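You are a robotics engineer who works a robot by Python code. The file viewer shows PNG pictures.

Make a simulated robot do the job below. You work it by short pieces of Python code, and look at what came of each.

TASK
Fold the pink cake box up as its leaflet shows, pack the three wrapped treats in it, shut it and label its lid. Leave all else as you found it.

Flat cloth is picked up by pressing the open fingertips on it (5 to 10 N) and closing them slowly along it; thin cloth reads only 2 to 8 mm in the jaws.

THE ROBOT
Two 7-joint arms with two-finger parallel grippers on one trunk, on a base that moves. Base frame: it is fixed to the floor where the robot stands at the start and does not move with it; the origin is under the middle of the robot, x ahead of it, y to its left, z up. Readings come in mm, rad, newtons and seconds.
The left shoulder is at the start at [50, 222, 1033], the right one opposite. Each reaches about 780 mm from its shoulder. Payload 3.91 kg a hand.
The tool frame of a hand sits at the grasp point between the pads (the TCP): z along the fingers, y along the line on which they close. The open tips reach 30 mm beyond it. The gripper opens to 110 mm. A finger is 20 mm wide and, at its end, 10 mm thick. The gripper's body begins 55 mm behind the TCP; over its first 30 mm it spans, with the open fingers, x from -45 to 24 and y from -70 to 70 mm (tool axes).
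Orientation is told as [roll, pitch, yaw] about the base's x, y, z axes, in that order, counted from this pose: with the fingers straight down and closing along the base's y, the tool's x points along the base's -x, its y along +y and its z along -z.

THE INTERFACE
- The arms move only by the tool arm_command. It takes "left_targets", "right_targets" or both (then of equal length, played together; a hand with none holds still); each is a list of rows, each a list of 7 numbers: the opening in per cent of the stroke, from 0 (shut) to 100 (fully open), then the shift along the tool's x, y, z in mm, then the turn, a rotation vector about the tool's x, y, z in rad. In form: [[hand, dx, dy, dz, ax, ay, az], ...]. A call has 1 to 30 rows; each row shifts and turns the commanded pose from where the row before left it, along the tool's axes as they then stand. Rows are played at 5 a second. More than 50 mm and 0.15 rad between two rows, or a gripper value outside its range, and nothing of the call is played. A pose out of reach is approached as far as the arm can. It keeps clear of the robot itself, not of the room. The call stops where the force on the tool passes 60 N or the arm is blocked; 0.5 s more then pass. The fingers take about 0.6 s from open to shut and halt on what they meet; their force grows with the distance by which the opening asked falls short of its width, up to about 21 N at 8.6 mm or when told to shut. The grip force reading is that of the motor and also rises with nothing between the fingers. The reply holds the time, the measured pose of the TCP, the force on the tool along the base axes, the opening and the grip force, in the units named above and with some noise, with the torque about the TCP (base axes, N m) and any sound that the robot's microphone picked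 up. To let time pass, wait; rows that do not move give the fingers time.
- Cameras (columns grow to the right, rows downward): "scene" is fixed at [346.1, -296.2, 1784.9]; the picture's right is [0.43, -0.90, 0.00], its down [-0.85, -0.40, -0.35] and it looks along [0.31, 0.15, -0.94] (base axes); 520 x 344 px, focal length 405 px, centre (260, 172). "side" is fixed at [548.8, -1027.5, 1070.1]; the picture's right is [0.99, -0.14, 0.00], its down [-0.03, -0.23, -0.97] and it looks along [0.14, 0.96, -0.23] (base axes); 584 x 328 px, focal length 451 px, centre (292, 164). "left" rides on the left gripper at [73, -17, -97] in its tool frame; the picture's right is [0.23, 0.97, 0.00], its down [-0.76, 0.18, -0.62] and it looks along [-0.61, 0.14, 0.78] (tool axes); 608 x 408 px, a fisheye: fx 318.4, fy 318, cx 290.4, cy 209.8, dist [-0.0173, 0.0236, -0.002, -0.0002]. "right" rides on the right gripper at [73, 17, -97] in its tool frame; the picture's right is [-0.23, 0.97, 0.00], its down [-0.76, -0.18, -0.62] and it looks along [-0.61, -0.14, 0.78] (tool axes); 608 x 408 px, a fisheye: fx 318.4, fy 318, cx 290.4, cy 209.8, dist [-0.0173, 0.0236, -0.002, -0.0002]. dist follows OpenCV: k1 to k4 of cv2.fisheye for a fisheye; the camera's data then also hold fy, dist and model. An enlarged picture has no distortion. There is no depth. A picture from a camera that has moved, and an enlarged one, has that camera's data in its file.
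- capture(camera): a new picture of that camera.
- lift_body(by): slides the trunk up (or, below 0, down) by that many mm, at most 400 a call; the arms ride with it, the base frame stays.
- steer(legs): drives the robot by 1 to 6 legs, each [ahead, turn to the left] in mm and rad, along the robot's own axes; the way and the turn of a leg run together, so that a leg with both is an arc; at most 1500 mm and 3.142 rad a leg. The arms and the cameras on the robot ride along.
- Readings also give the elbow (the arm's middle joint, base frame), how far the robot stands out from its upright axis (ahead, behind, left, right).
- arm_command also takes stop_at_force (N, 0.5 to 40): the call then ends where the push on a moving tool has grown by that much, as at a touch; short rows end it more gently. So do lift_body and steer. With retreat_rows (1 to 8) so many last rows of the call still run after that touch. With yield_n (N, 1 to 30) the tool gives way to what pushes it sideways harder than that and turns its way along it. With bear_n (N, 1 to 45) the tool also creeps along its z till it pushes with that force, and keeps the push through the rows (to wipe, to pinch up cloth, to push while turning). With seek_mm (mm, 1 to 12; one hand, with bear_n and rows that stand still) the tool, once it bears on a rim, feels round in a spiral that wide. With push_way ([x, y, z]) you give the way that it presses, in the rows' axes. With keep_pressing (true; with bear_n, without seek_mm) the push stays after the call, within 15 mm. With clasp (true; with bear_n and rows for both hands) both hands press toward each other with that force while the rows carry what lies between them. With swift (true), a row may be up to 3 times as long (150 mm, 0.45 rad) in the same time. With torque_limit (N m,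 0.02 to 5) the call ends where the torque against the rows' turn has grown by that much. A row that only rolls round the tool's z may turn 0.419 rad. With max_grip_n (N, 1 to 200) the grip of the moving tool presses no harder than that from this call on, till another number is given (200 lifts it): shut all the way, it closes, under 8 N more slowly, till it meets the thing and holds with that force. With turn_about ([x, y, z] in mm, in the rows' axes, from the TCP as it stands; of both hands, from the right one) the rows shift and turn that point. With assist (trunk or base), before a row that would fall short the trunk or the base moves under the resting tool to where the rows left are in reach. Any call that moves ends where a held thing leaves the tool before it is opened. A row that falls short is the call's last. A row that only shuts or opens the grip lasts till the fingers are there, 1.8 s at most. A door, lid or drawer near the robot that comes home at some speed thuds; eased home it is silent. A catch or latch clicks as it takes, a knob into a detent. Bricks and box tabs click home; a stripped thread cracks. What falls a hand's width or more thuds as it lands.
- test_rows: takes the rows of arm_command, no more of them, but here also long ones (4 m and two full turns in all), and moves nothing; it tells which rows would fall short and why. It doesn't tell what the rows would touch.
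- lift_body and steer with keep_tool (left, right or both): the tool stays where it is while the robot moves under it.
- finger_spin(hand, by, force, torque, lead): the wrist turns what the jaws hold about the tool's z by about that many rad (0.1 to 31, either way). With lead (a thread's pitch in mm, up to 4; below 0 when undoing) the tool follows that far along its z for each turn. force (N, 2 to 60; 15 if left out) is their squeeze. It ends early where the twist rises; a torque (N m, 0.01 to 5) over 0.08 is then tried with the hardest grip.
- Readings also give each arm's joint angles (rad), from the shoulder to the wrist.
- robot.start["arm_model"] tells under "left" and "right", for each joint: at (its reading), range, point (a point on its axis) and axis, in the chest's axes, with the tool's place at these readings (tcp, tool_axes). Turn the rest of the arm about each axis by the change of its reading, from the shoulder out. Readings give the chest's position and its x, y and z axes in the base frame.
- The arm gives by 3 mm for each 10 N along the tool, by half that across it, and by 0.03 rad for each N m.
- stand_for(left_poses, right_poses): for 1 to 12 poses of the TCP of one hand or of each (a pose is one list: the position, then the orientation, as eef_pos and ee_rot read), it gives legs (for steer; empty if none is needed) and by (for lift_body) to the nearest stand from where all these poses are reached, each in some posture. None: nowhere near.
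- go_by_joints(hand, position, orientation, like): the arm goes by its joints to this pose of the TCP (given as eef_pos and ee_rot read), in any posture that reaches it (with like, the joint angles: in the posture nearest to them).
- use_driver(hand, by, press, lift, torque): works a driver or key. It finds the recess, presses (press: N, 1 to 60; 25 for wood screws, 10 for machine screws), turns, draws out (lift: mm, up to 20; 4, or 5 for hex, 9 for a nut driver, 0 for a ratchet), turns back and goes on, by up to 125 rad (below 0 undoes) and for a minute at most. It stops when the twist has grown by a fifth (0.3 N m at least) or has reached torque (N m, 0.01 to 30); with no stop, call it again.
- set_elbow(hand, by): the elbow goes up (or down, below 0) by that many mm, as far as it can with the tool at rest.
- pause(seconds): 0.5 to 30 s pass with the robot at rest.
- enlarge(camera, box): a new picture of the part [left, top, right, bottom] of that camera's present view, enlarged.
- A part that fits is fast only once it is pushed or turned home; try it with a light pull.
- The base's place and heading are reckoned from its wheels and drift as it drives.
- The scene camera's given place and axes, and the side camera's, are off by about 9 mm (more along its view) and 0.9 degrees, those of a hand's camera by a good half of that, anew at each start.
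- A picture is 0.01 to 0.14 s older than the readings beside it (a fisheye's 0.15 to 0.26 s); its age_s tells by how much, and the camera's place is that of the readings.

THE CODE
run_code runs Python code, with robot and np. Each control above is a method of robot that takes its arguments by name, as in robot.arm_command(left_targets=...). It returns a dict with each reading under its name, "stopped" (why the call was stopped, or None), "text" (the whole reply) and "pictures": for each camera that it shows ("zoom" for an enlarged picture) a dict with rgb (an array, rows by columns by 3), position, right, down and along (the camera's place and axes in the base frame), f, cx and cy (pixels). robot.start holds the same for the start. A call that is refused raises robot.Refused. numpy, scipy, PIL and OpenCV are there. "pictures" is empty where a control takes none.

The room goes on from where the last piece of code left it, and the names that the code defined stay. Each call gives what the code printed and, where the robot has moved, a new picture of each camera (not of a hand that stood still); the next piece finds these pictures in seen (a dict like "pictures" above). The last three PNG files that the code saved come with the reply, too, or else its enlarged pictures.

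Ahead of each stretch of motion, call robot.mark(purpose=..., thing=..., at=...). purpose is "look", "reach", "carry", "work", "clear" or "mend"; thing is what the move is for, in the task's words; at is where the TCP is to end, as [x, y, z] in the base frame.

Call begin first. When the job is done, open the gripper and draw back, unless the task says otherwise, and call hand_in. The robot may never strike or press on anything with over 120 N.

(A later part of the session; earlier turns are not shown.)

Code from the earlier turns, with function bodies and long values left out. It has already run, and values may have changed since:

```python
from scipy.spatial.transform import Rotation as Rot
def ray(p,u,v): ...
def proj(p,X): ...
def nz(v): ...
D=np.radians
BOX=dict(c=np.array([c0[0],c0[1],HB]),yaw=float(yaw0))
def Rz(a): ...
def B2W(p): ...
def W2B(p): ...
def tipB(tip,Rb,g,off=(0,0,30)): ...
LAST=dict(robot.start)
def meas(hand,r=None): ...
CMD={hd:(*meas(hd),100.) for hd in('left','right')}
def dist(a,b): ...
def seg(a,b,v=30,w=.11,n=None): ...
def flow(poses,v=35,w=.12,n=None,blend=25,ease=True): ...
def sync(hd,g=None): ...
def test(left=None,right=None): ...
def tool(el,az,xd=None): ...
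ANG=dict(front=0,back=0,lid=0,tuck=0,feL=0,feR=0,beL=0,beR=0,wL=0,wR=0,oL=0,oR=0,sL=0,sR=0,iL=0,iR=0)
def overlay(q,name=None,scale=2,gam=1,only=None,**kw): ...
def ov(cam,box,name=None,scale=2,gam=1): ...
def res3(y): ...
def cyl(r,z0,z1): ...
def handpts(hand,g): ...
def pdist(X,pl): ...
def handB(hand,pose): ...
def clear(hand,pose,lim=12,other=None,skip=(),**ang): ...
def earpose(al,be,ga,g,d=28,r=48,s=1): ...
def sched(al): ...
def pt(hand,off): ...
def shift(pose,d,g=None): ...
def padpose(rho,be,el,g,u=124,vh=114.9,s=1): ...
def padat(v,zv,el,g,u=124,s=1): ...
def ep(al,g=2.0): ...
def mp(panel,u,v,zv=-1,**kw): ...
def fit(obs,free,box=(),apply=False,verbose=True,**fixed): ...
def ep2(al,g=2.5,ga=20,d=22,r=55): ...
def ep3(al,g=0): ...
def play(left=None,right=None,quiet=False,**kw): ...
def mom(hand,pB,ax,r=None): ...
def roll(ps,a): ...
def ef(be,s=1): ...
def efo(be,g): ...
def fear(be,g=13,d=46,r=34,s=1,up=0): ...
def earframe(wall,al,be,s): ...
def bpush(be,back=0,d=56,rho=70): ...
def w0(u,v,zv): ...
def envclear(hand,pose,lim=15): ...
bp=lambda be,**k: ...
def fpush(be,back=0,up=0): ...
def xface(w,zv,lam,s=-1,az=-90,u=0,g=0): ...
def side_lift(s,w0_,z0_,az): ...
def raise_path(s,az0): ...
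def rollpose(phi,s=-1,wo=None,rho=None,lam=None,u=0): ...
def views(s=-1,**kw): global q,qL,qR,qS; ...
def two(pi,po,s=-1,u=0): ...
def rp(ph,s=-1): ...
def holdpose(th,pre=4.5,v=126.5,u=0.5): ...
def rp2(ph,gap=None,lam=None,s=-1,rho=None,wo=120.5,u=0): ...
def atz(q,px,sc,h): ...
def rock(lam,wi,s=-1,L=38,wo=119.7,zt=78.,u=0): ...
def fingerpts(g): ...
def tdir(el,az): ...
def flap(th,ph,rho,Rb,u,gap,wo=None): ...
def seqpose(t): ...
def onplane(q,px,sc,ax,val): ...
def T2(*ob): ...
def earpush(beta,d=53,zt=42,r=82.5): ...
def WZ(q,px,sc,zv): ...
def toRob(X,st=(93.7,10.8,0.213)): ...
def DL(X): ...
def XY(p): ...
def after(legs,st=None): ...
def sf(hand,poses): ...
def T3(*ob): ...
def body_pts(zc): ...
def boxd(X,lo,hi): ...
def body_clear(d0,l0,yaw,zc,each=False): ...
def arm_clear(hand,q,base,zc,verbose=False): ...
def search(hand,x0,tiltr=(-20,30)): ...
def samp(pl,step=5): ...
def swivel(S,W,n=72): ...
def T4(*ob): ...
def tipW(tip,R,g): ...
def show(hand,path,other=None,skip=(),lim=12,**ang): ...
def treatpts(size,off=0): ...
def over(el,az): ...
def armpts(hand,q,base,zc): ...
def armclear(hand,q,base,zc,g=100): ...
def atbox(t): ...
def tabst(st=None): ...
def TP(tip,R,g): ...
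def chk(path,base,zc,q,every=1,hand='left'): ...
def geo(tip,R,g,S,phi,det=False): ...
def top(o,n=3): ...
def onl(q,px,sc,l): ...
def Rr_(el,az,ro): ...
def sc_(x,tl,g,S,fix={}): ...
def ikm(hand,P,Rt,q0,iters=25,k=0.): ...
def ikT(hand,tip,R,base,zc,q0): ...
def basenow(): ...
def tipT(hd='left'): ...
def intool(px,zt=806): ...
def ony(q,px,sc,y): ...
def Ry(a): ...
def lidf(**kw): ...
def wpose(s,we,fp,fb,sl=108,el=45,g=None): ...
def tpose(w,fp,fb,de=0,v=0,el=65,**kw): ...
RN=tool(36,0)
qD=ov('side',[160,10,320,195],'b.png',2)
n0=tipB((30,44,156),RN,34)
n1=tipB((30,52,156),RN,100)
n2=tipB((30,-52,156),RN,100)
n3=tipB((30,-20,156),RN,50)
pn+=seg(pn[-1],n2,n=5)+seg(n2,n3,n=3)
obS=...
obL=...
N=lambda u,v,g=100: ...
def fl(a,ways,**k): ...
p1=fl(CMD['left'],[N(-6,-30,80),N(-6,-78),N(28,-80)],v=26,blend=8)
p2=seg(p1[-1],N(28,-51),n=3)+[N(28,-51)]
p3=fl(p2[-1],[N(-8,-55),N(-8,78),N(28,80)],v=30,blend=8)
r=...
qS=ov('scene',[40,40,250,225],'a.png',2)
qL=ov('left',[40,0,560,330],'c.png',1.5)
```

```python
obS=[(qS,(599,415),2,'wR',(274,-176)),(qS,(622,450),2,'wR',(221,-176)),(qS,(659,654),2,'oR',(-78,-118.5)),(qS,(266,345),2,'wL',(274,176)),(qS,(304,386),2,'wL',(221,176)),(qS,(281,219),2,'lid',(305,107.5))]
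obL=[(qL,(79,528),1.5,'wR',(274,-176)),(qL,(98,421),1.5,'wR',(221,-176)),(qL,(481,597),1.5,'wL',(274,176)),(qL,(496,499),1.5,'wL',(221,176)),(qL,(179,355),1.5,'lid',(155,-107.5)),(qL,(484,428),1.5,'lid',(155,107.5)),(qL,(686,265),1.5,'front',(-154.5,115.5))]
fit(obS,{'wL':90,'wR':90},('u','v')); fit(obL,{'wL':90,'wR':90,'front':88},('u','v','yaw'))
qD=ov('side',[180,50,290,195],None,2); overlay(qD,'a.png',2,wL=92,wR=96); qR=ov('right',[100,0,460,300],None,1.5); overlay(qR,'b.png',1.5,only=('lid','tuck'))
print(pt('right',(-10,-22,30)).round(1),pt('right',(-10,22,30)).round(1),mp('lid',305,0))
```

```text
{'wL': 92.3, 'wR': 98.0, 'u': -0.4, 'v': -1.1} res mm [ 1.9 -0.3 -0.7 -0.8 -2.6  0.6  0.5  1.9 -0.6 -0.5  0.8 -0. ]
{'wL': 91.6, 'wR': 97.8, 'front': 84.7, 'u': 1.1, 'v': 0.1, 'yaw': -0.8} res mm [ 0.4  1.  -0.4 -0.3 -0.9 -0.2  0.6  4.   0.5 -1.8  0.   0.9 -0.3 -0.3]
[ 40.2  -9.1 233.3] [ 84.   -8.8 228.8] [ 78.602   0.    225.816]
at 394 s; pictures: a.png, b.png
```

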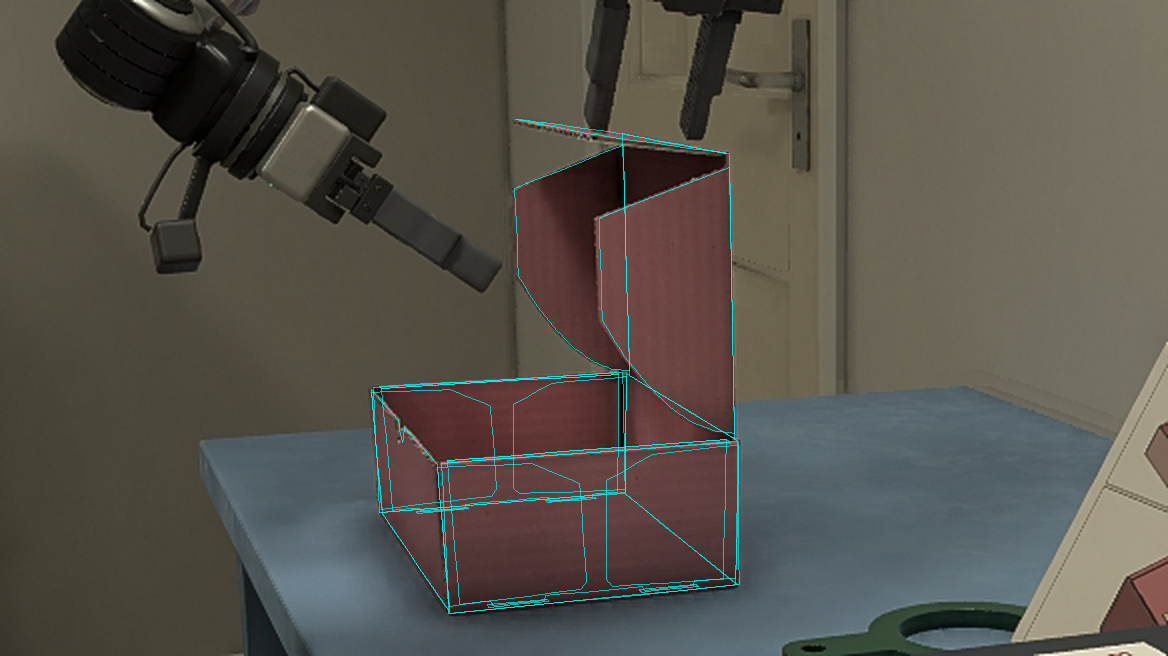

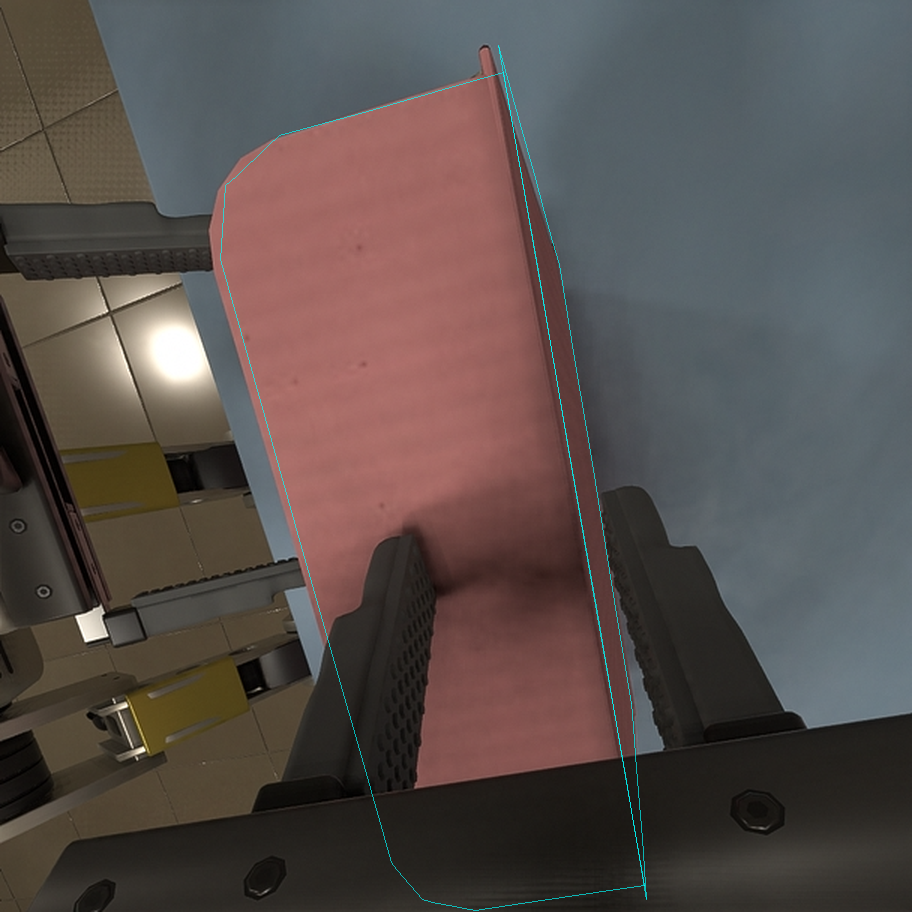

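```python
ANG['wL']=92; ANG['wR']=98; ANG['front']=87
BOX['c']=BOX['c']+Rz(BOX['yaw'])@[-1.8,0,0]
def gpose(lam,tau,de,rho=37,c=.5,v=-9,el=65,push=0):
    kw=dict(lid=lam+90-ANG['back'],tuck=tau); o,e,n=lidf(**kw); M=np.column_stack([-n,[0,1,0],e]); Rb=M@Ry(de)@over(el,90)
    Bp=mp('tuck',305+rho,v,-2.1+push,**kw); gap=((Bp-o)@n+1.1+c)/np.cos(D(de))
    return tipB(Bp,Rb,gap/1.1,(-10,-gap/2,30))
def GA(lam,tau): return dict(lid=lam+90-ANG['back'],tuck=tau)
print(dist(gpose(.3,81,6,c=4),meas('right')+(0,)),W2B(gpose(.3,81,6,c=4)[0]).round(1),W2B(meas('right')[0]).round(1))
GS=[(3,92,10),(9,101,15),(20,102,18),(35,102,22),(46,102,26),(57,102,30),(70,102,32)]
for lam,tau,de in GS:
    p=gpose(lam,tau,de); print(lam,round(p[2]*1.1,1),'tuck tip',mp('tuck',377,0,**GA(lam,tau)).round(1),clear('right',p,14,**GA(lam,tau)))
print('front top',mp('front',-154.5,50,0).round(1))
q,w=chk(flow([gpose(*a) for a in GS],v=20),*basenow(),np.array(LAST['right_joint angles']),3,'right')
```

```text
(np.float64(1.1673867315050626), np.float64(0.0067780194876116)) [ 66.1 -12.6 261.7] [ 67.1 -12.6 262.3]
3 39.0 tuck tip [  0.1   0.  219.4] f+/lid 1, f+/tuck 2, f-/tuck -0
9 39.3 tuck tip [-11.3   0.  199.5] f+/lid 0, f+/tuck 5, f-/tuck -0
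20 39.8 tuck tip [-32.5   0.  178.9] f+/lid 1, f+/tuck 6, f-/tuck -0
35 40.8 tuck tip [-55.1   0.  146.4] f+/lid 0, f+/tuck 9, f-/tuck -0
46 42.1 tuck tip [-66.    0.  119.5] f+/lid 1, f+/tuck 11, f-/tuck -0
57 43.7 tuck tip [-71.5   0.   91. ] f+/lid 1, f-/tuck -0
70 44.6 tuck tip [-70.9   0.   56.7] f+/lid 1, f-/front 10, f-/tuck -0
front top [-79.7  49.7  76.1]
[ 608.  -18. 1002.] 36 [ 1.68  0.34 -1.55  1.28 -1.15  1.35 -0.61] 0.0 0.65 elb [ 443. -331. 1175.] wr [ 628. -112. 1200.] 494 {'f+/box': 120, 'body/box': 138, 'cam/box': 157}
[566. -17. 977.] 37 [ 1.7   0.49 -1.63  1.73 -1.41  1.1  -0.35] 0.0 0.78 elb [ 426. -374. 1178.] wr [ 542. -109. 1175.] 410 {'f+/box': 158, 'f-/box': 158, 'body/box': 169}
[531. -16. 942.] 38 [ 1.7   0.55 -1.76  2.06 -1.89  0.97  0.01] 0.0 0.45 elb [ 419. -390. 1173.] wr [ 461. -107. 1130.] 335 {'f+/box': 138, 'f-/box': 144, 'body/board': 190}
[511. -16. 898.] 40 [ 1.54  0.53 -1.87  2.25 -2.53  1.08  0.33] 0.0 0.26 elb [ 423. -384. 1130.] wr [ 394. -106. 1061.] 289 {'f+/box': 122, 'body/board': 122, 'f-/box': 134}
[508. -16. 890.] 41 [ 1.5   0.52 -1.9   2.27 -2.65  1.12  0.37] 0.0 0.22 elb [ 424. -382. 1119.] wr [ 383. -106. 1047.] 285 {'body/board': 110, 'f+/box': 120, 'f-/box': 134}
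at 394 s; pictures: none, as the robot has not moved
```

```python
def gcmd(lam,tau,de,k=2.0,**kw):
    p=gpose(lam,tau,de,**kw); a=D(lam+tau); return shift(p,(-k*np.cos(a),0,-k*np.sin(a)))
park=tipB((-95,235,150),tool(65,-5),50)
pl=flow([CMD['left'],tipB((-70,120,160),tool(45,0),80),park],v=36,blend=30)
robot.mark(purpose='clear',thing='wings of the lid',at=park[0].round().tolist())
r=play(left=pl,quiet=True)
pg=flow([CMD['right']]+[gcmd(*a) for a in [(2,92,10),(7,100,15),(14,101,18),(22,101,21),(33,101,26)]],v=9,w=.06,blend=6)
robot.mark(purpose='work',thing='lid and tuck flap',at=pg[-1][0].round().tolist())
r=play(right=pg,stop_at_force=9)
A_=GA(33,101)
qD=ov('side',[170,60,290,195],None,2); overlay(qD,'a.png',2,**A_); qS=ov('scene',[50,80,230,230],'b.png',2); qR=ov('right',[100,0,460,300],None,1.5); overlay(qR,'c.png',1.5,only=('lid','tuck','front','s'),**A_)
```

```text
left hand out of reach, approached as far as the arm can: row 3 (row 3: joint 4 at its end (1 is at the shoulder); short by 29.0 mm and 0.07 rad) | left joints allow a turn about the tool's z of: [5.585, -2.618] | stops so far: 2, the hardest at 62 N
STOPPED None short
right joints allow a turn about the tool's z of: [3.316, -2.618] | stops so far: 2, the hardest at 62 N
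left tipB [-55.2  99.6 157.7] F_B [-0.2  0.1  0. ] T [0.02, 0.04, -0.03] gap 86.3 gf 0.1 off cmd [-0.3 -0.   0.2] 0.003 q [1.623, 0.672, -1.894, 2.51, 0.562, -1.623, 1.895]
right tipB [ -7.3  -0.1 186.3] F_B [-1.7  0.1  4.6] T [0.03, 0.1, -0.04] gap 42.1 gf 0.8 off cmd [ 0.2 -0.4  3.9] 0.009 q [1.679, 0.511, -1.63, 1.794, -1.466, 1.084, -0.305]
at 399 s; pictures: scene, right, left, side, a.png, b.png, c.png
```

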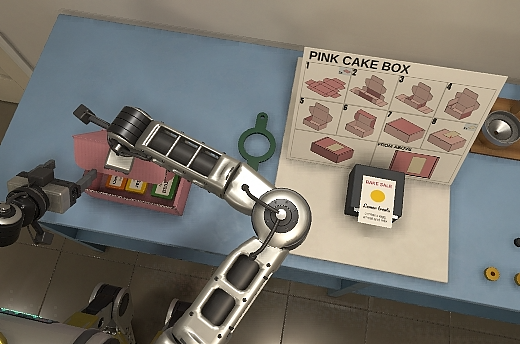

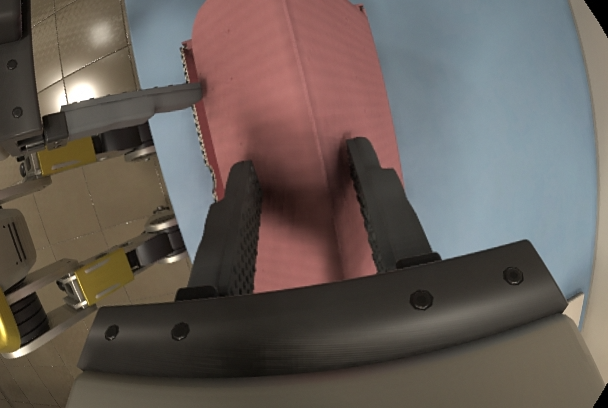

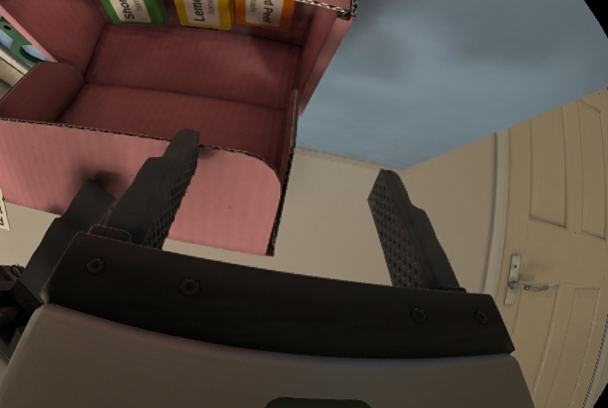

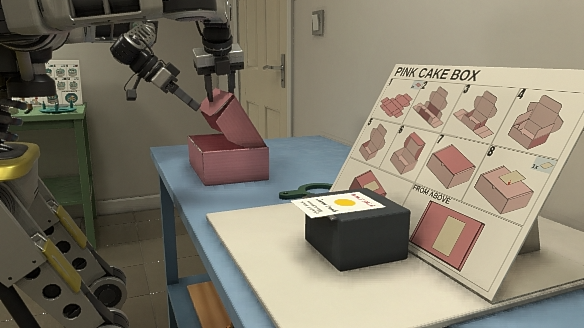

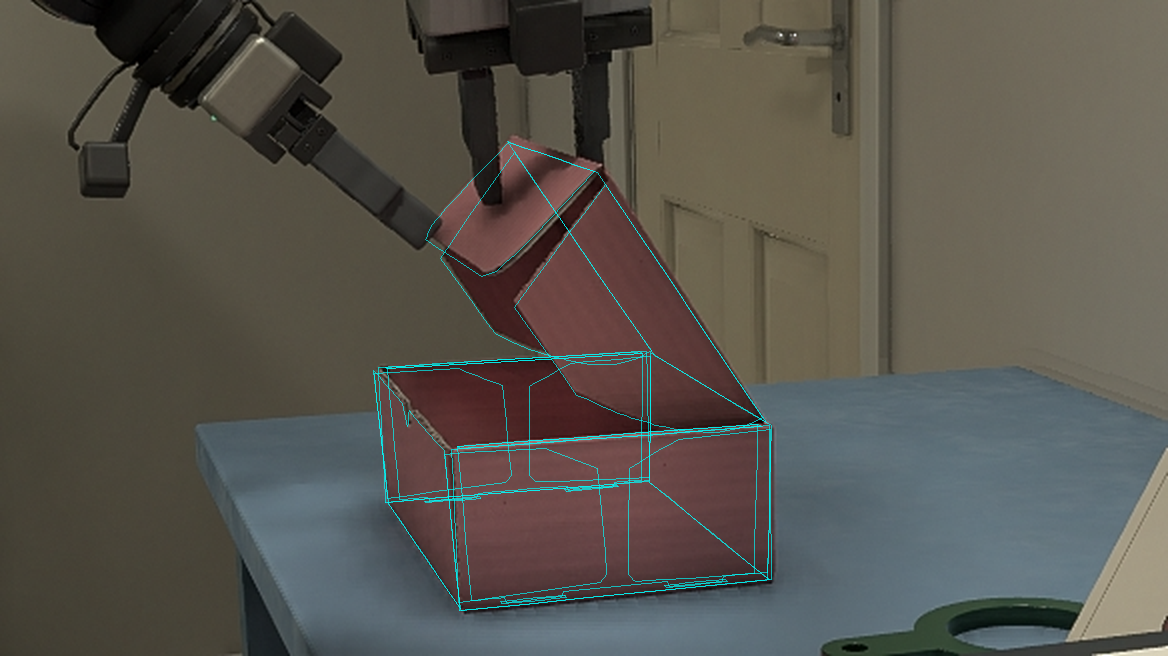

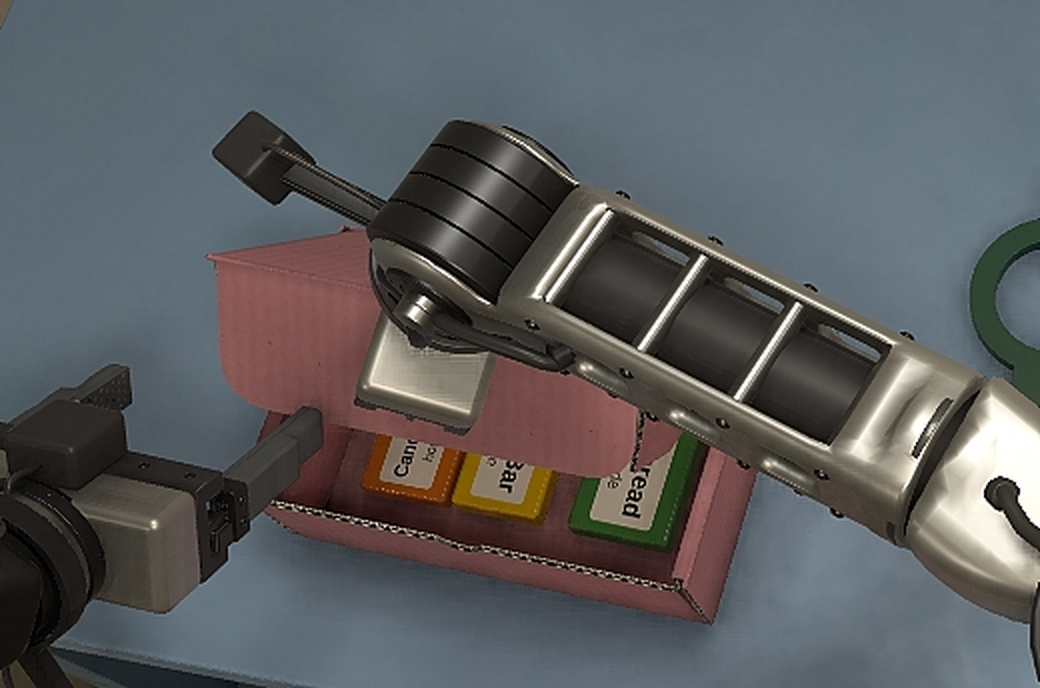

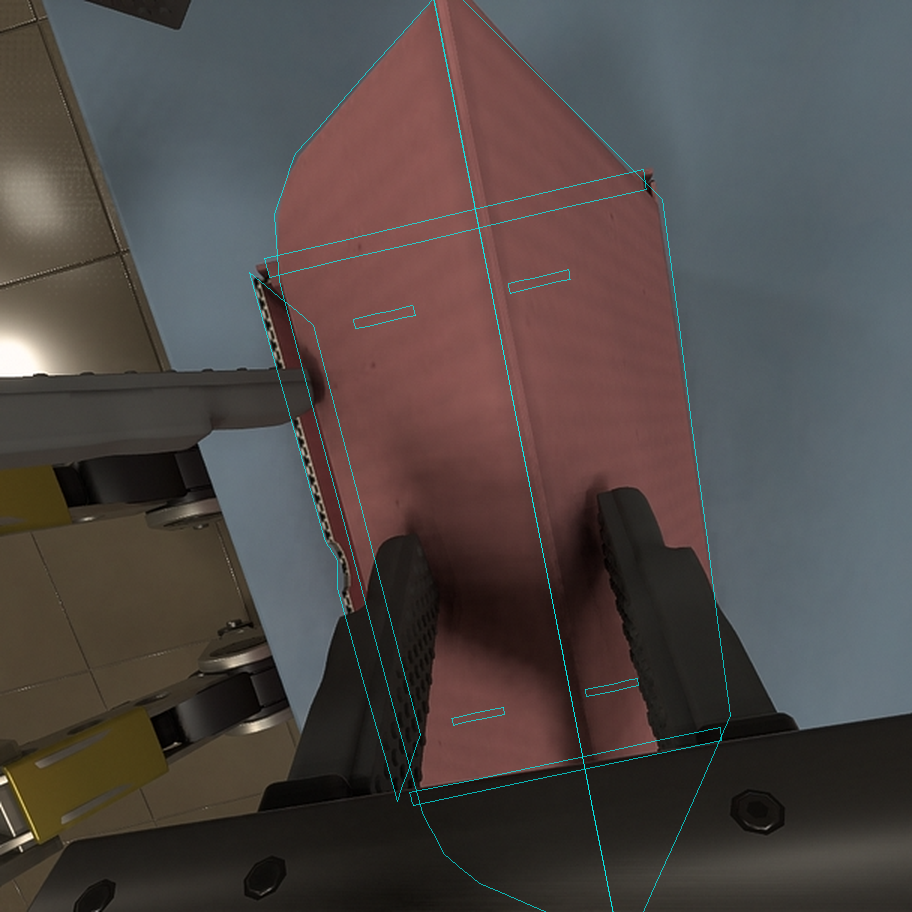

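```python
sync('left')
park=tipB((-70,255,160),tool(72,0),50)
pl=flow([CMD['left'],tipB((-66,112,168),tool(56,0),78),tipB((-70,190,168),tool(66,0),60),park],v=32,w=.1,blend=12)
show('left',pl,lim=14,other=CMD['right'],**GA(32,102)); test(left=pl)
q,w=chk(pl,*basenow(),np.array(LAST['left_joint angles']),2,'left')
```

```text
[-57. 102. 160.] 56 f-/tuck 8 | 
[-62. 107. 164.] 67 f-/tuck 13 | 
[-66. 115. 168.] 78  | 
[-68. 146. 168.] 70  | 
[-69. 177. 168.] 63  | 
[-70. 208. 166.] 57  | 
[-70. 239. 162.] 52  | 
[-70. 255. 160.] 50  | 
left 8 every row is in reach
[506.  86. 942.] 56 [ 1.65  0.69 -1.86  2.5   0.65 -1.59  1.86] 0.0 0.01 elb [ 401.  369. 1155.] wr [ 350.   90. 1097.] 222 {'f+/box': 115, 'f-/box': 120, 'cam/board': 169}
[497.  99. 950.] 78 [ 1.72  0.78 -1.76  2.46  0.98 -1.5   1.71] 0.0 0.06 elb [ 384.  388. 1171.] wr [ 375.  102. 1132.] 234 {'f+/box': 125, 'f-/box': 130, 'cam/board': 206}
[496. 162. 950.] 63 [ 1.76  1.05 -1.75  2.43  1.18 -1.4   1.4 ] 0.0 0.09 elb [ 324.  442. 1170.] wr [ 400.  164. 1148.] 243 {'f+/box': 125, 'f-/box': 127, 'body/box': 203}
[496. 224. 944.] 52 [ 1.78  1.26 -1.76  2.34  1.32 -1.37  1.09] 0.0 0.17 elb [ 270.  471. 1162.] wr [ 423.  226. 1151.] 266 {'f+/box': 119, 'f-/box': 120, 'body/box': 194}
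[497. 240. 942.] 50 [ 1.78  1.3  -1.77  2.31  1.35 -1.37  1.02] 0.0 0.2 elb [ 259.  475. 1159.] wr [ 429.  241. 1151.] 273 {'f+/box': 117, 'f-/box': 118, 'body/box': 192}
at 399 s; pictures: scene, side
```

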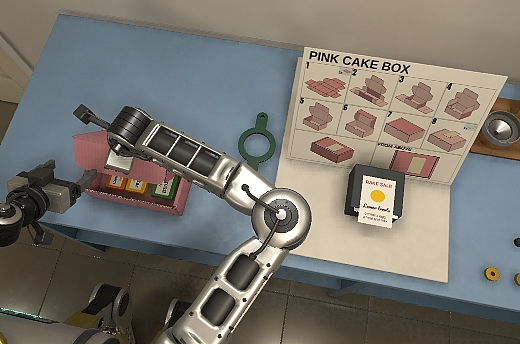

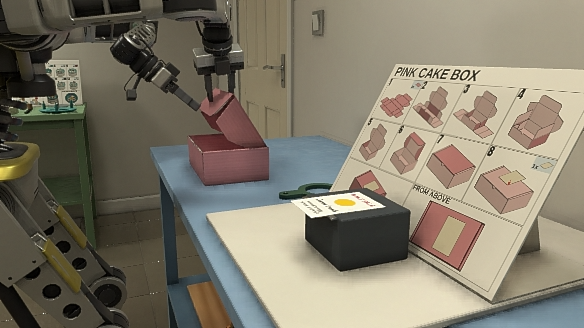

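```python
sync('left',78)
pl=flow([CMD['left'],tipB((-66,112,168),tool(56,0),78),tipB((-70,190,168),tool(66,0),70),tipB((-70,255,160),tool(72,0),60)],v=32,w=.1,blend=12)
robot.mark(purpose='clear',thing='lid',at=pl[-1][0].round().tolist())
r=play(left=pl,quiet=True)
if not r['stopped'] and 'out of reach' not in r['text']:
    pg=flow([CMD['right']]+[gcmd(*a,k=2.5) for a in [(40,101,28),(49,101,31),(58,101,34)]],v=9,w=.06,blend=6)
    robot.mark(purpose='work',thing='lid and tuck flap',at=pg[-1][0].round().tolist())
    r=play(right=pg,stop_at_force=9)
A_=GA(58,101)
qD=ov('side',[170,90,280,195],None,2); overlay(qD,'a.png',2,**A_); qR=ov('right',[100,0,460,300],'b.png',1.5); overlay(qR,'c.png',1.5,only=('lid','tuck','front','sL','sR'),**A_)
```

```text
left joints allow a turn about the tool's z of: [4.014, -1.92] | stops so far: 2, the hardest at 62 N
right joints allow a turn about the tool's z of: [3.84, -4.189] | stops so far: 2, the hardest at 62 N
left tipB [-70.5 259.8 158.3] F_B [0.7 0.2 0.4] T [-0.02, 0.0, -0.03] gap 66.1 gf 0.0 off cmd [-0.5  4.8 -1.7] 0.002 q [1.744, 1.312, -1.733, 2.307, 1.34, -1.372, 1.004]
right tipB [-38.9   0.3 136.1] F_B [-1.6  0.2  1.6] T [0.03, 0.07, 0.01] gap 46.1 gf 1.5 off cmd [ 1.1 -0.   2. ] 0.009 q [1.635, 0.546, -1.798, 2.133, -2.112, 0.965, 0.133]
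at 404 s; pictures: scene, right, left, side, a.png, b.png, c.png
```

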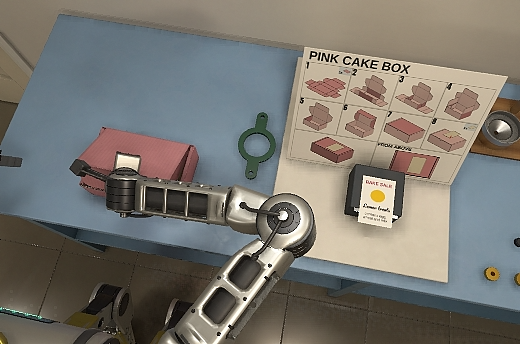

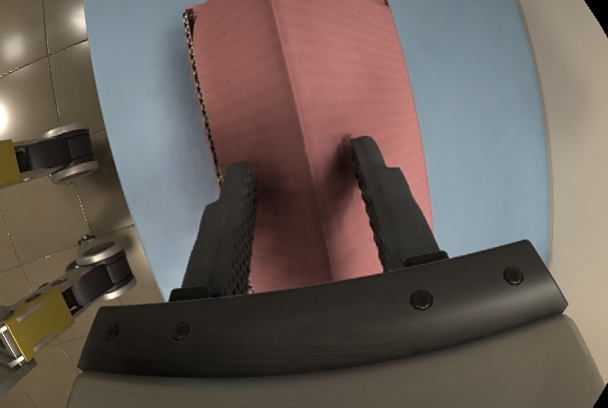

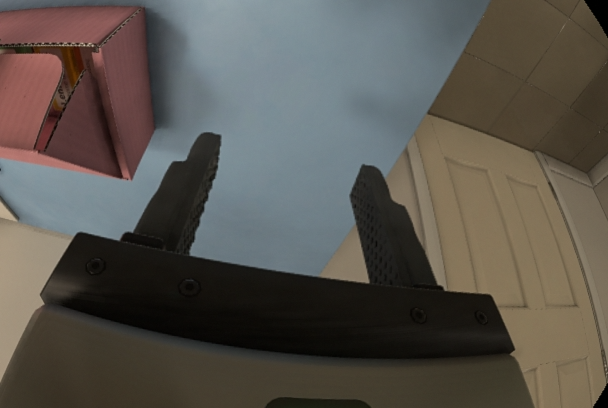

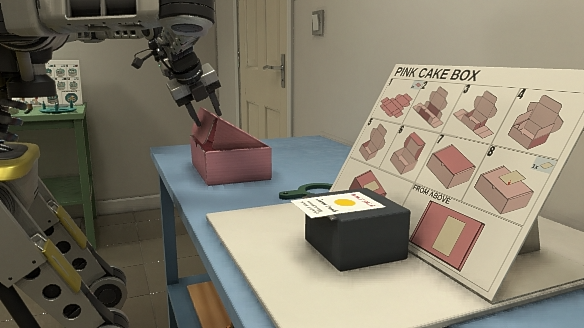

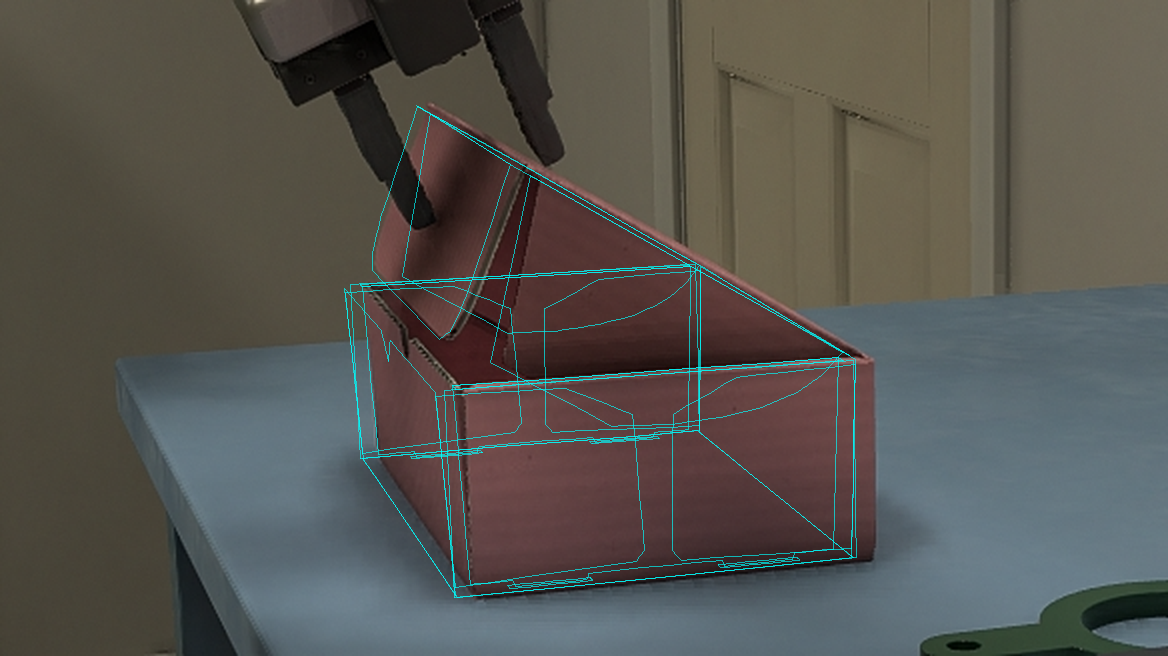

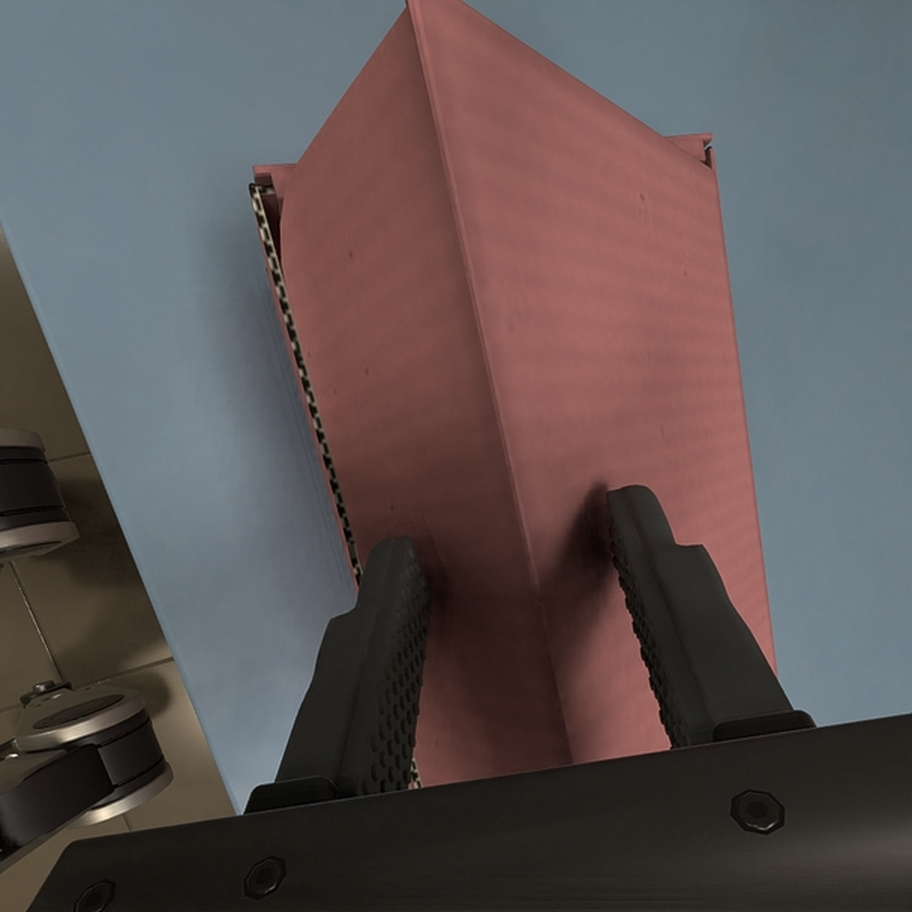

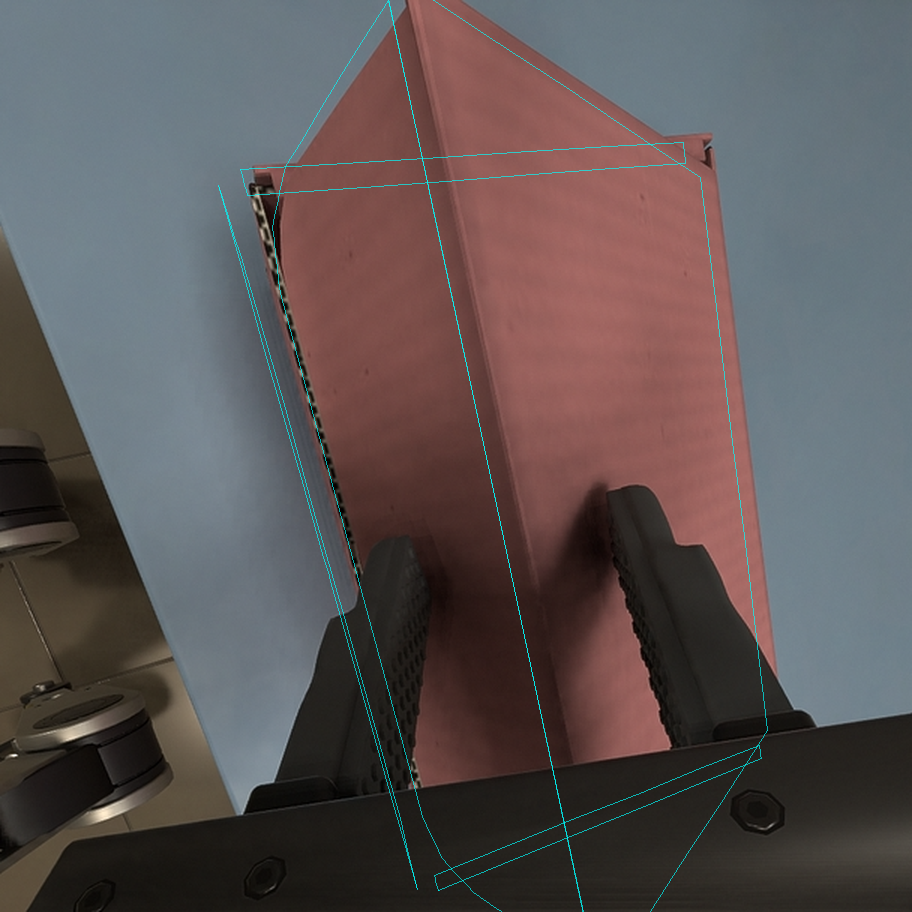

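```python
qD=ov('side',[180,100,280,190],'a.png',2); qL=ov('left',[0,0,165,190],'b.png',2); qS=ov('scene',[70,115,210,220],'c.png',2)
for nm,pn,m in [('tuckR tip','tuck',(377,-82)),('tuckL tip','tuck',(377,82)),('tuckL root','tuck',(305,102.5)),('lidL','lid',(305,107.5)),('lidR','lid',(305,-107.5)),('frontR','front',(-154.5,-115.5)),('frontL','front',(-154.5,115.5))]:
    X=B2W(mp(pn,*m,**A_)+[7,0,0]); print(nm,[((proj(q_,X)+.5)*2).round().tolist() for q_ in(qD,qL,qS)])
```

```text
tuckR tip [[400.0, 322.0], [-651.0, 288.0], [650.0, 549.0]]
tuckL tip [[320.0, 242.0], [618.0, 594.0], [209.0, 457.0]]
tuckL root [[373.0, 50.0], [590.0, 1007.0], [101.0, 310.0]]
lidL [[371.0, 49.0], [626.0, 1014.0], [87.0, 307.0]]
lidR [[488.0, 120.0], [-1310.0, 653.0], [700.0, 434.0]]
frontR [[396.0, 383.0], [-928.0, 114.0], [742.0, 599.0]]
frontL [[287.0, 263.0], [853.0, 564.0], [127.0, 469.0]]
at 404 s; pictures: a.png, b.png, c.png
```

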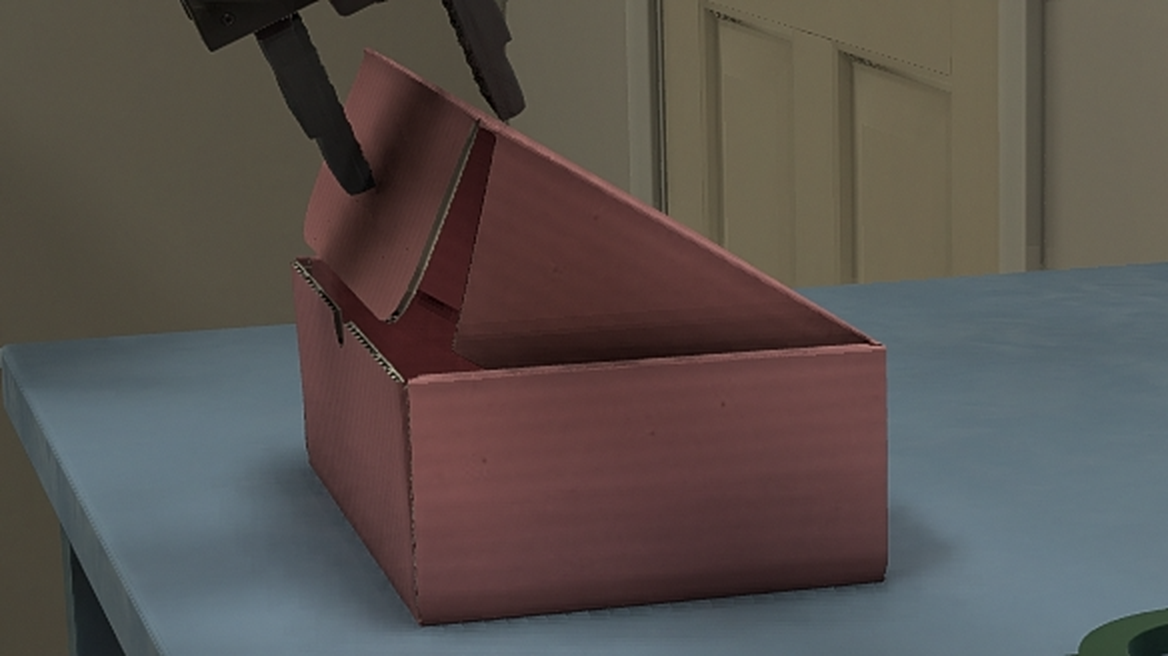

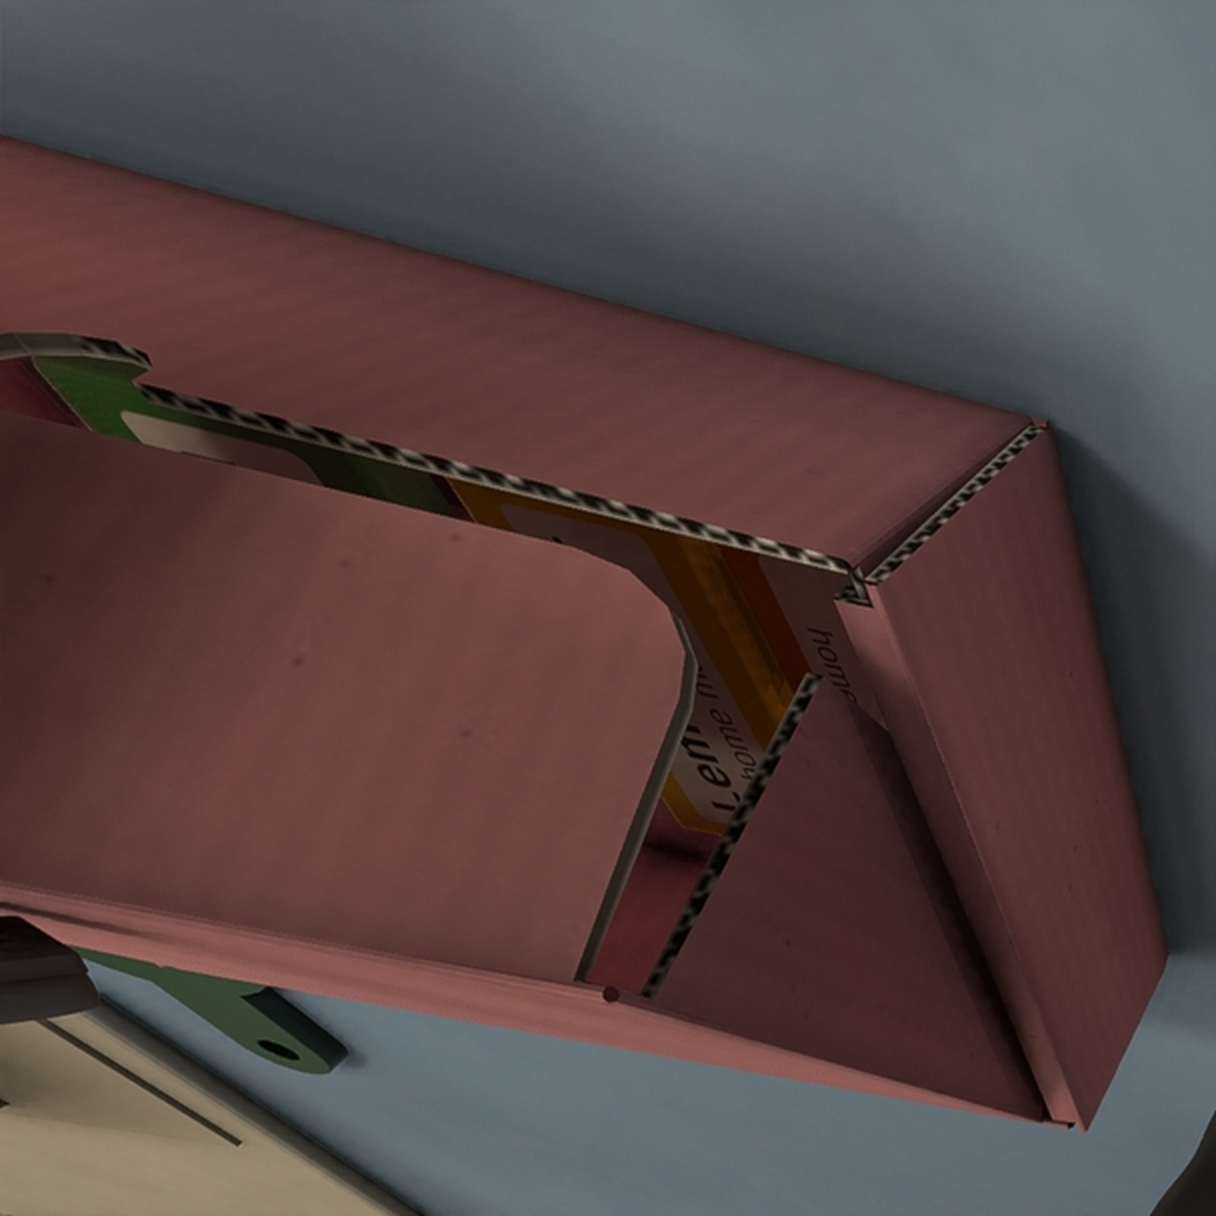

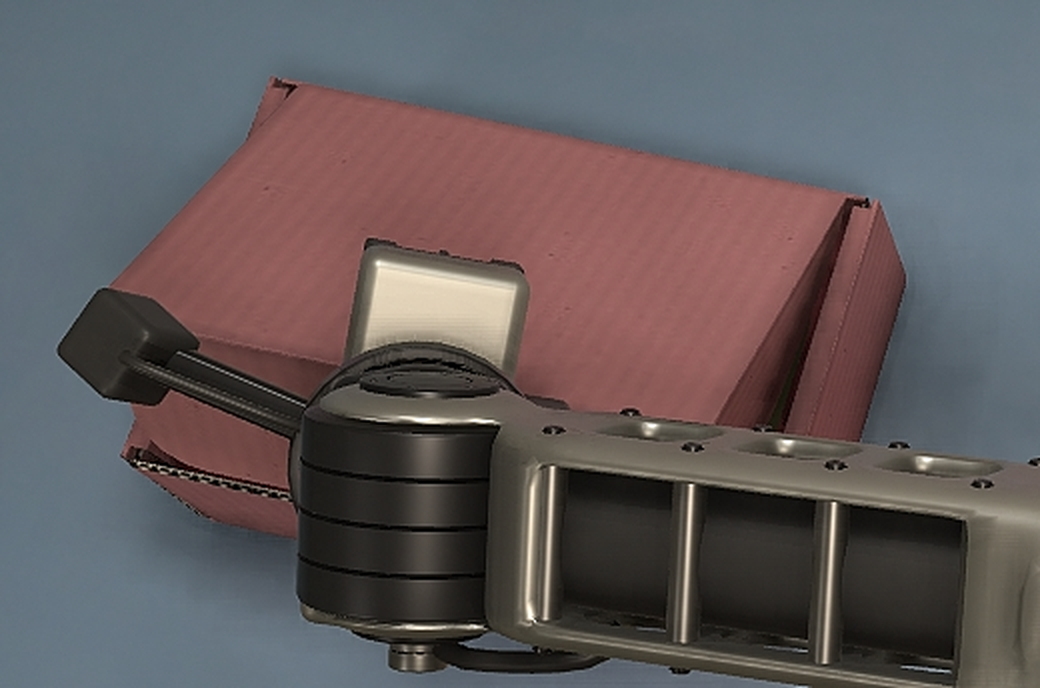

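```python
fit([(qD,(421,624),2,'oR',(-78,-118.5)),(qD,(886,580),2,'oR',(78,-118.5)),(qD,(886,347),2,'oR',(78,-197)),(qD,(404,382),2,'front',(-154.5,-115.5)),(qD,(295,263),2,'front',(-154.5,115.5)),(qD,(369,52),2,'lid',(305,107.5)),(qD,(487,124),2,'lid',(305,-107.5)),(qD,(389,320),2,'tuck',(377,-82)),(qD,(455,345),2,'wR',(274,-176)),
     (qL,(611,994),2,'lid',(305,107.5)),(qL,(570,548),2,'tuck',(377,82)),(qL,(816,678),2,'wL',(274,176)),(qL,(856,570),2,'front',(-154.5,115.5)),(qL,(1085,1130),2,'oL',(78,197)),(qL,(1047,427),2,'oL',(-78,118.5)),(qL,(1168,954),2,'oL',(78,118.5)),
     (qS,(879,200),2,'oR',(78,-197)),(qS,(272,77),2,'oL',(78,197)),(qS,(906,275),2,'oR',(78,-118.5)),(qS,(123,455),2,'oL',(-78,197))],{'lid':60,'tuck':98,'front':88,'back':88,'wL':92,'wR':98},('u','v','yaw'),apply=True)
def lineuz(*ob):
    A=[];b=[]
    for q_,px,sc in ob:
        o,d=ray(q_,px[0]/sc-.5,px[1]/sc-.5); o=W2B(o); d=d@Rz(BOX['yaw']); n=nz(np.array([d[2],-d[0]])); A.append(n); b.append(n@o[[0,2]])
    return np.linalg.lstsq(np.array(A),np.array(b),rcond=None)[0].round(1)
print('tuck edge',lineuz((qD,(345,285),2),(qD,(380,318),2),(qL,(100,433),2),(qL,(500,527),2),(qS,(250,480),2)))
print('wall top',lineuz((qD,(318,285),2),(qD,(385,362),2),(qL,(200,406),2),(qL,(700,533),2),(qS,(250,490),2)))
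print('model tuck tip outer',mp('tuck',377,0,-2.1).round(1),'wall top inner',mp('front',-154.5,50,0).round(1),'H',mp('lid',155,0).round(1))
g_=LAST['right_finger_gap']/2; Bm=pt('right',(-10,-g_,30)); Am=pt('right',(-10,g_,30)); Cc=mp('lid',305,0); print('B',Bm.round(1),'A',Am.round(1),'C',Cc.round(1),np.linalg.norm((Bm-Cc)[[0,2]]),np.linalg.norm((Am-Cc)[[0,2]]))
o,e,n=lidf(); print('A over lid',-(Am-o)@n,'B over tuck',(Bm-mp('tuck',340,0))@nz(mp('tuck',340,0,-2)-mp('tuck',340,0,0)))
```

```text
{'lid': 58.9, 'tuck': 96.2, 'front': 88.1, 'back': 89.5, 'wL': 92.9, 'wR': 103.4, 'u': 7.6, 'v': -1.2, 'yaw': 0.1} res mm [ 0.5 -0.5  0.9 -1.4  0.  -0.5  0.2  0.2 -0.8 -0.1 -1.5 -0.1 -1.2 -0.2 -3.1 -0.   0.3 -0.1  0.1  0.8  1.5 -0.2 -0.1  1.3 -1.9  0.8 -2.3  1.4 -0.6 -0.1 -1.7
  2.9 -2.8 -0.9 -0.3  1.  -2.1  1.   0.7  1.4]
tuck edge [-78.7  87.8]
wall top [-79.9  77.1]
model tuck tip outer [-81.6   0.   90.5] wall top inner [-78.2  49.8  76.1] H [77.3  0.  76.6]
B [-65.8  -7.3 122.8] A [-23.7  -7.6 141.5] C [-49.9   0.  154.7] 35.74642856636552 29.280905420970072
A over lid 2.4250288039431296 B over tuck 0.7154040424493976
at 404 s; pictures: none, as the robot has not moved
```

```python
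sync('left')
ub=mp('back',150,0,-2.1)[0]; print(ub)
stp=tipB((ub+10.5,35,40),tool(90,0),72)
pl=flow([CMD['left'],tipB((40,235,135),tool(82,0),66),tipB((ub+28,165,85),tool(90,0),72),tipB((ub+26,45,44),tool(90,0),72)],v=36,blend=24)
show('left',pl+[stp],lim=14,other=CMD['right']); test(left=pl+[stp])
q,w=chk(pl+[stp],*basenow(),np.array(LAST['left_joint angles']),3,'left')
for lam,tau,de in [(60,102,35),(70,102,38)]: print(clear('right',gpose(lam,tau,de,rho=36),14,other=stp,**GA(lam,tau)))
```

```text
78.35738712201409
[-62. 258. 155.] 61  | 
[-32. 251. 149.] 62  | 
[ -1. 244. 143.] 64  | 
[ 29. 237. 137.] 65  | 
[ 53. 221. 125.] 67  | 
[ 73. 200. 110.] 69  | 
[ 93. 180.  95.] 71  | 
[106. 154.  81.] 72  | 
[106. 123.  71.] 72  | 
[105.  92.  60.] 72  | 
[105.  61.  49.] 72  | 
[104.  45.  44.] 72  | 
[89. 35. 40.] 72 f+/back 0, f+/lid 1, f-/back 0, f-/lid 1, other hand 17 | 
left 13 every row is in reach
[512. 241. 937.] 61 [ 1.74  1.25 -1.74  2.24  1.36 -1.37  0.99] 0.0 0.28 elb [ 272.  471. 1158.] wr [ 448.  242. 1148.] 292 {'f+/box': 104, 'f-/box': 105, 'body/box': 181}
[602. 218. 919.] 65 [ 1.68  0.91 -1.74  1.74  1.51 -1.37  0.82] 0.0 0.63 elb [ 359.  416. 1161.] wr [ 568.  219. 1136.] 409 {'f-/box': 65, 'f+/box': 65, 'body/box': 120}
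[665. 159. 877.] 71 [ 1.57  0.53 -1.74  1.23  1.61 -1.39  0.68] 0.0 0.61 elb [ 427.  327. 1140.] wr [ 658.  159. 1097.] 502 {'f-/box': 31, 'body/box': 42, 'neck/box': 48}
[675.  71. 842.] 72 [ 1.5   0.25 -1.74  0.98  1.62 -1.37  0.72] 0.0 0.63 elb [ 453.  246. 1117.] wr [ 675.   71. 1062.] 536 {'f+/box': 22, 'body/box': 25, 'neck/box': 32}
[658.  15. 822.] 72 [ 1.46  0.12 -1.76  0.95  1.6  -1.34  0.82] 0.0 0.53 elb [ 456.  211. 1106.] wr [ 658.   15. 1042.] 539 {'f+/box': 12, 'body/box': 42, 'neck/box': 48}
f+/lid 1, f-/tuck -0, other hand 18
f+/lid 1, f-/front 10, f-/tuck -0, other hand 32
at 404 s; pictures: scene, side
```

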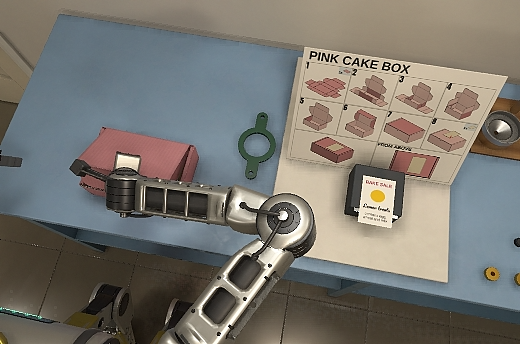

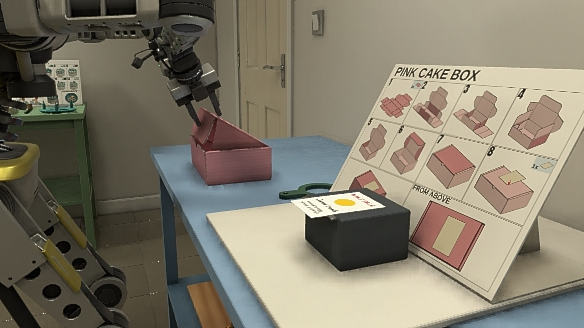

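```python
Rs=Rot.from_rotvec([D(-17),0,0]).as_matrix()@tool(90,0)
stp=tipB((ub+10.5,24,40),Rs,72)
pl=flow([CMD['left'],tipB((40,235,135),tool(82,0),66),tipB((ub+28,160,85),Rs,72),tipB((ub+24,30,42),Rs,72)],v=36,blend=24)
show('left',pl[-4:]+[stp],lim=14,other=CMD['right']); print((Rz(BOX['yaw']).T@stp[1])[:,2].round(2))
robot.mark(purpose='reach',thing='back wall of the box',at=stp[0].round().tolist())
r=play(left=pl,quiet=True)
if not r['stopped'] and 'out of reach' not in r['text']:
    sync('left'); r=play(left=seg(CMD['left'],stp,v=5),stop_at_force=3)
qD=ov('side',[180,90,300,190],'a.png',2); qL=ov('left',[60,0,520,300],'b.png',1.5)
```

```text
[105. 110.  68.] 72  | 
[104.  78.  58.] 72  | 
[103.  46.  47.] 72  | 
[102.  30.  42.] 72 f+/back 14, f+/lid 14, f-/back 14, f-/lid 14 | 
[89. 24. 40.] 72 f+/back 0, f+/lid 0, f+/wL 12, f-/back 0, f-/lid 1, other hand 32 | 
[ 0.   -0.29 -0.96]
left joints allow a turn about the tool's z of: [3.491, -2.443] | stops so far: 2, the hardest at 62 N
left joints allow a turn about the tool's z of: [3.665, -2.269] | stops so far: 2, the hardest at 62 N | stopped in row 4 (left hand): the force on the tool changed by as much as was asked; the commanded pose now lies on the row's line, as far along as the tool got
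STOPPED stopped in row 4 (left hand): the force on the tool changed by as much as was asked; the commanded pose now lies on the row's line, as far along as the tool got 
left tipB [91.3 23.  38.2] F_B [ 1.1  0.2 -1.3] T [0.0, 0.01, -0.05] gap 79.5 gf 0.2 off cmd [0. 0. 0.] 0.0 q [1.412, 0.267, -1.7, 1.033, 1.759, -1.145, 0.691]
right tipB [-48.4   1.8 136. ] F_B [-1.3 -0.5  1.1] T [0.0, 0.08, 0.03] gap 46.2 gf 0.6 off cmd [-0.8  0.2  1.9] 0.008 q [1.632, 0.545, -1.799, 2.133, -2.117, 0.967, 0.136]
at 409 s; pictures: scene, left, side, a.png, b.png
```

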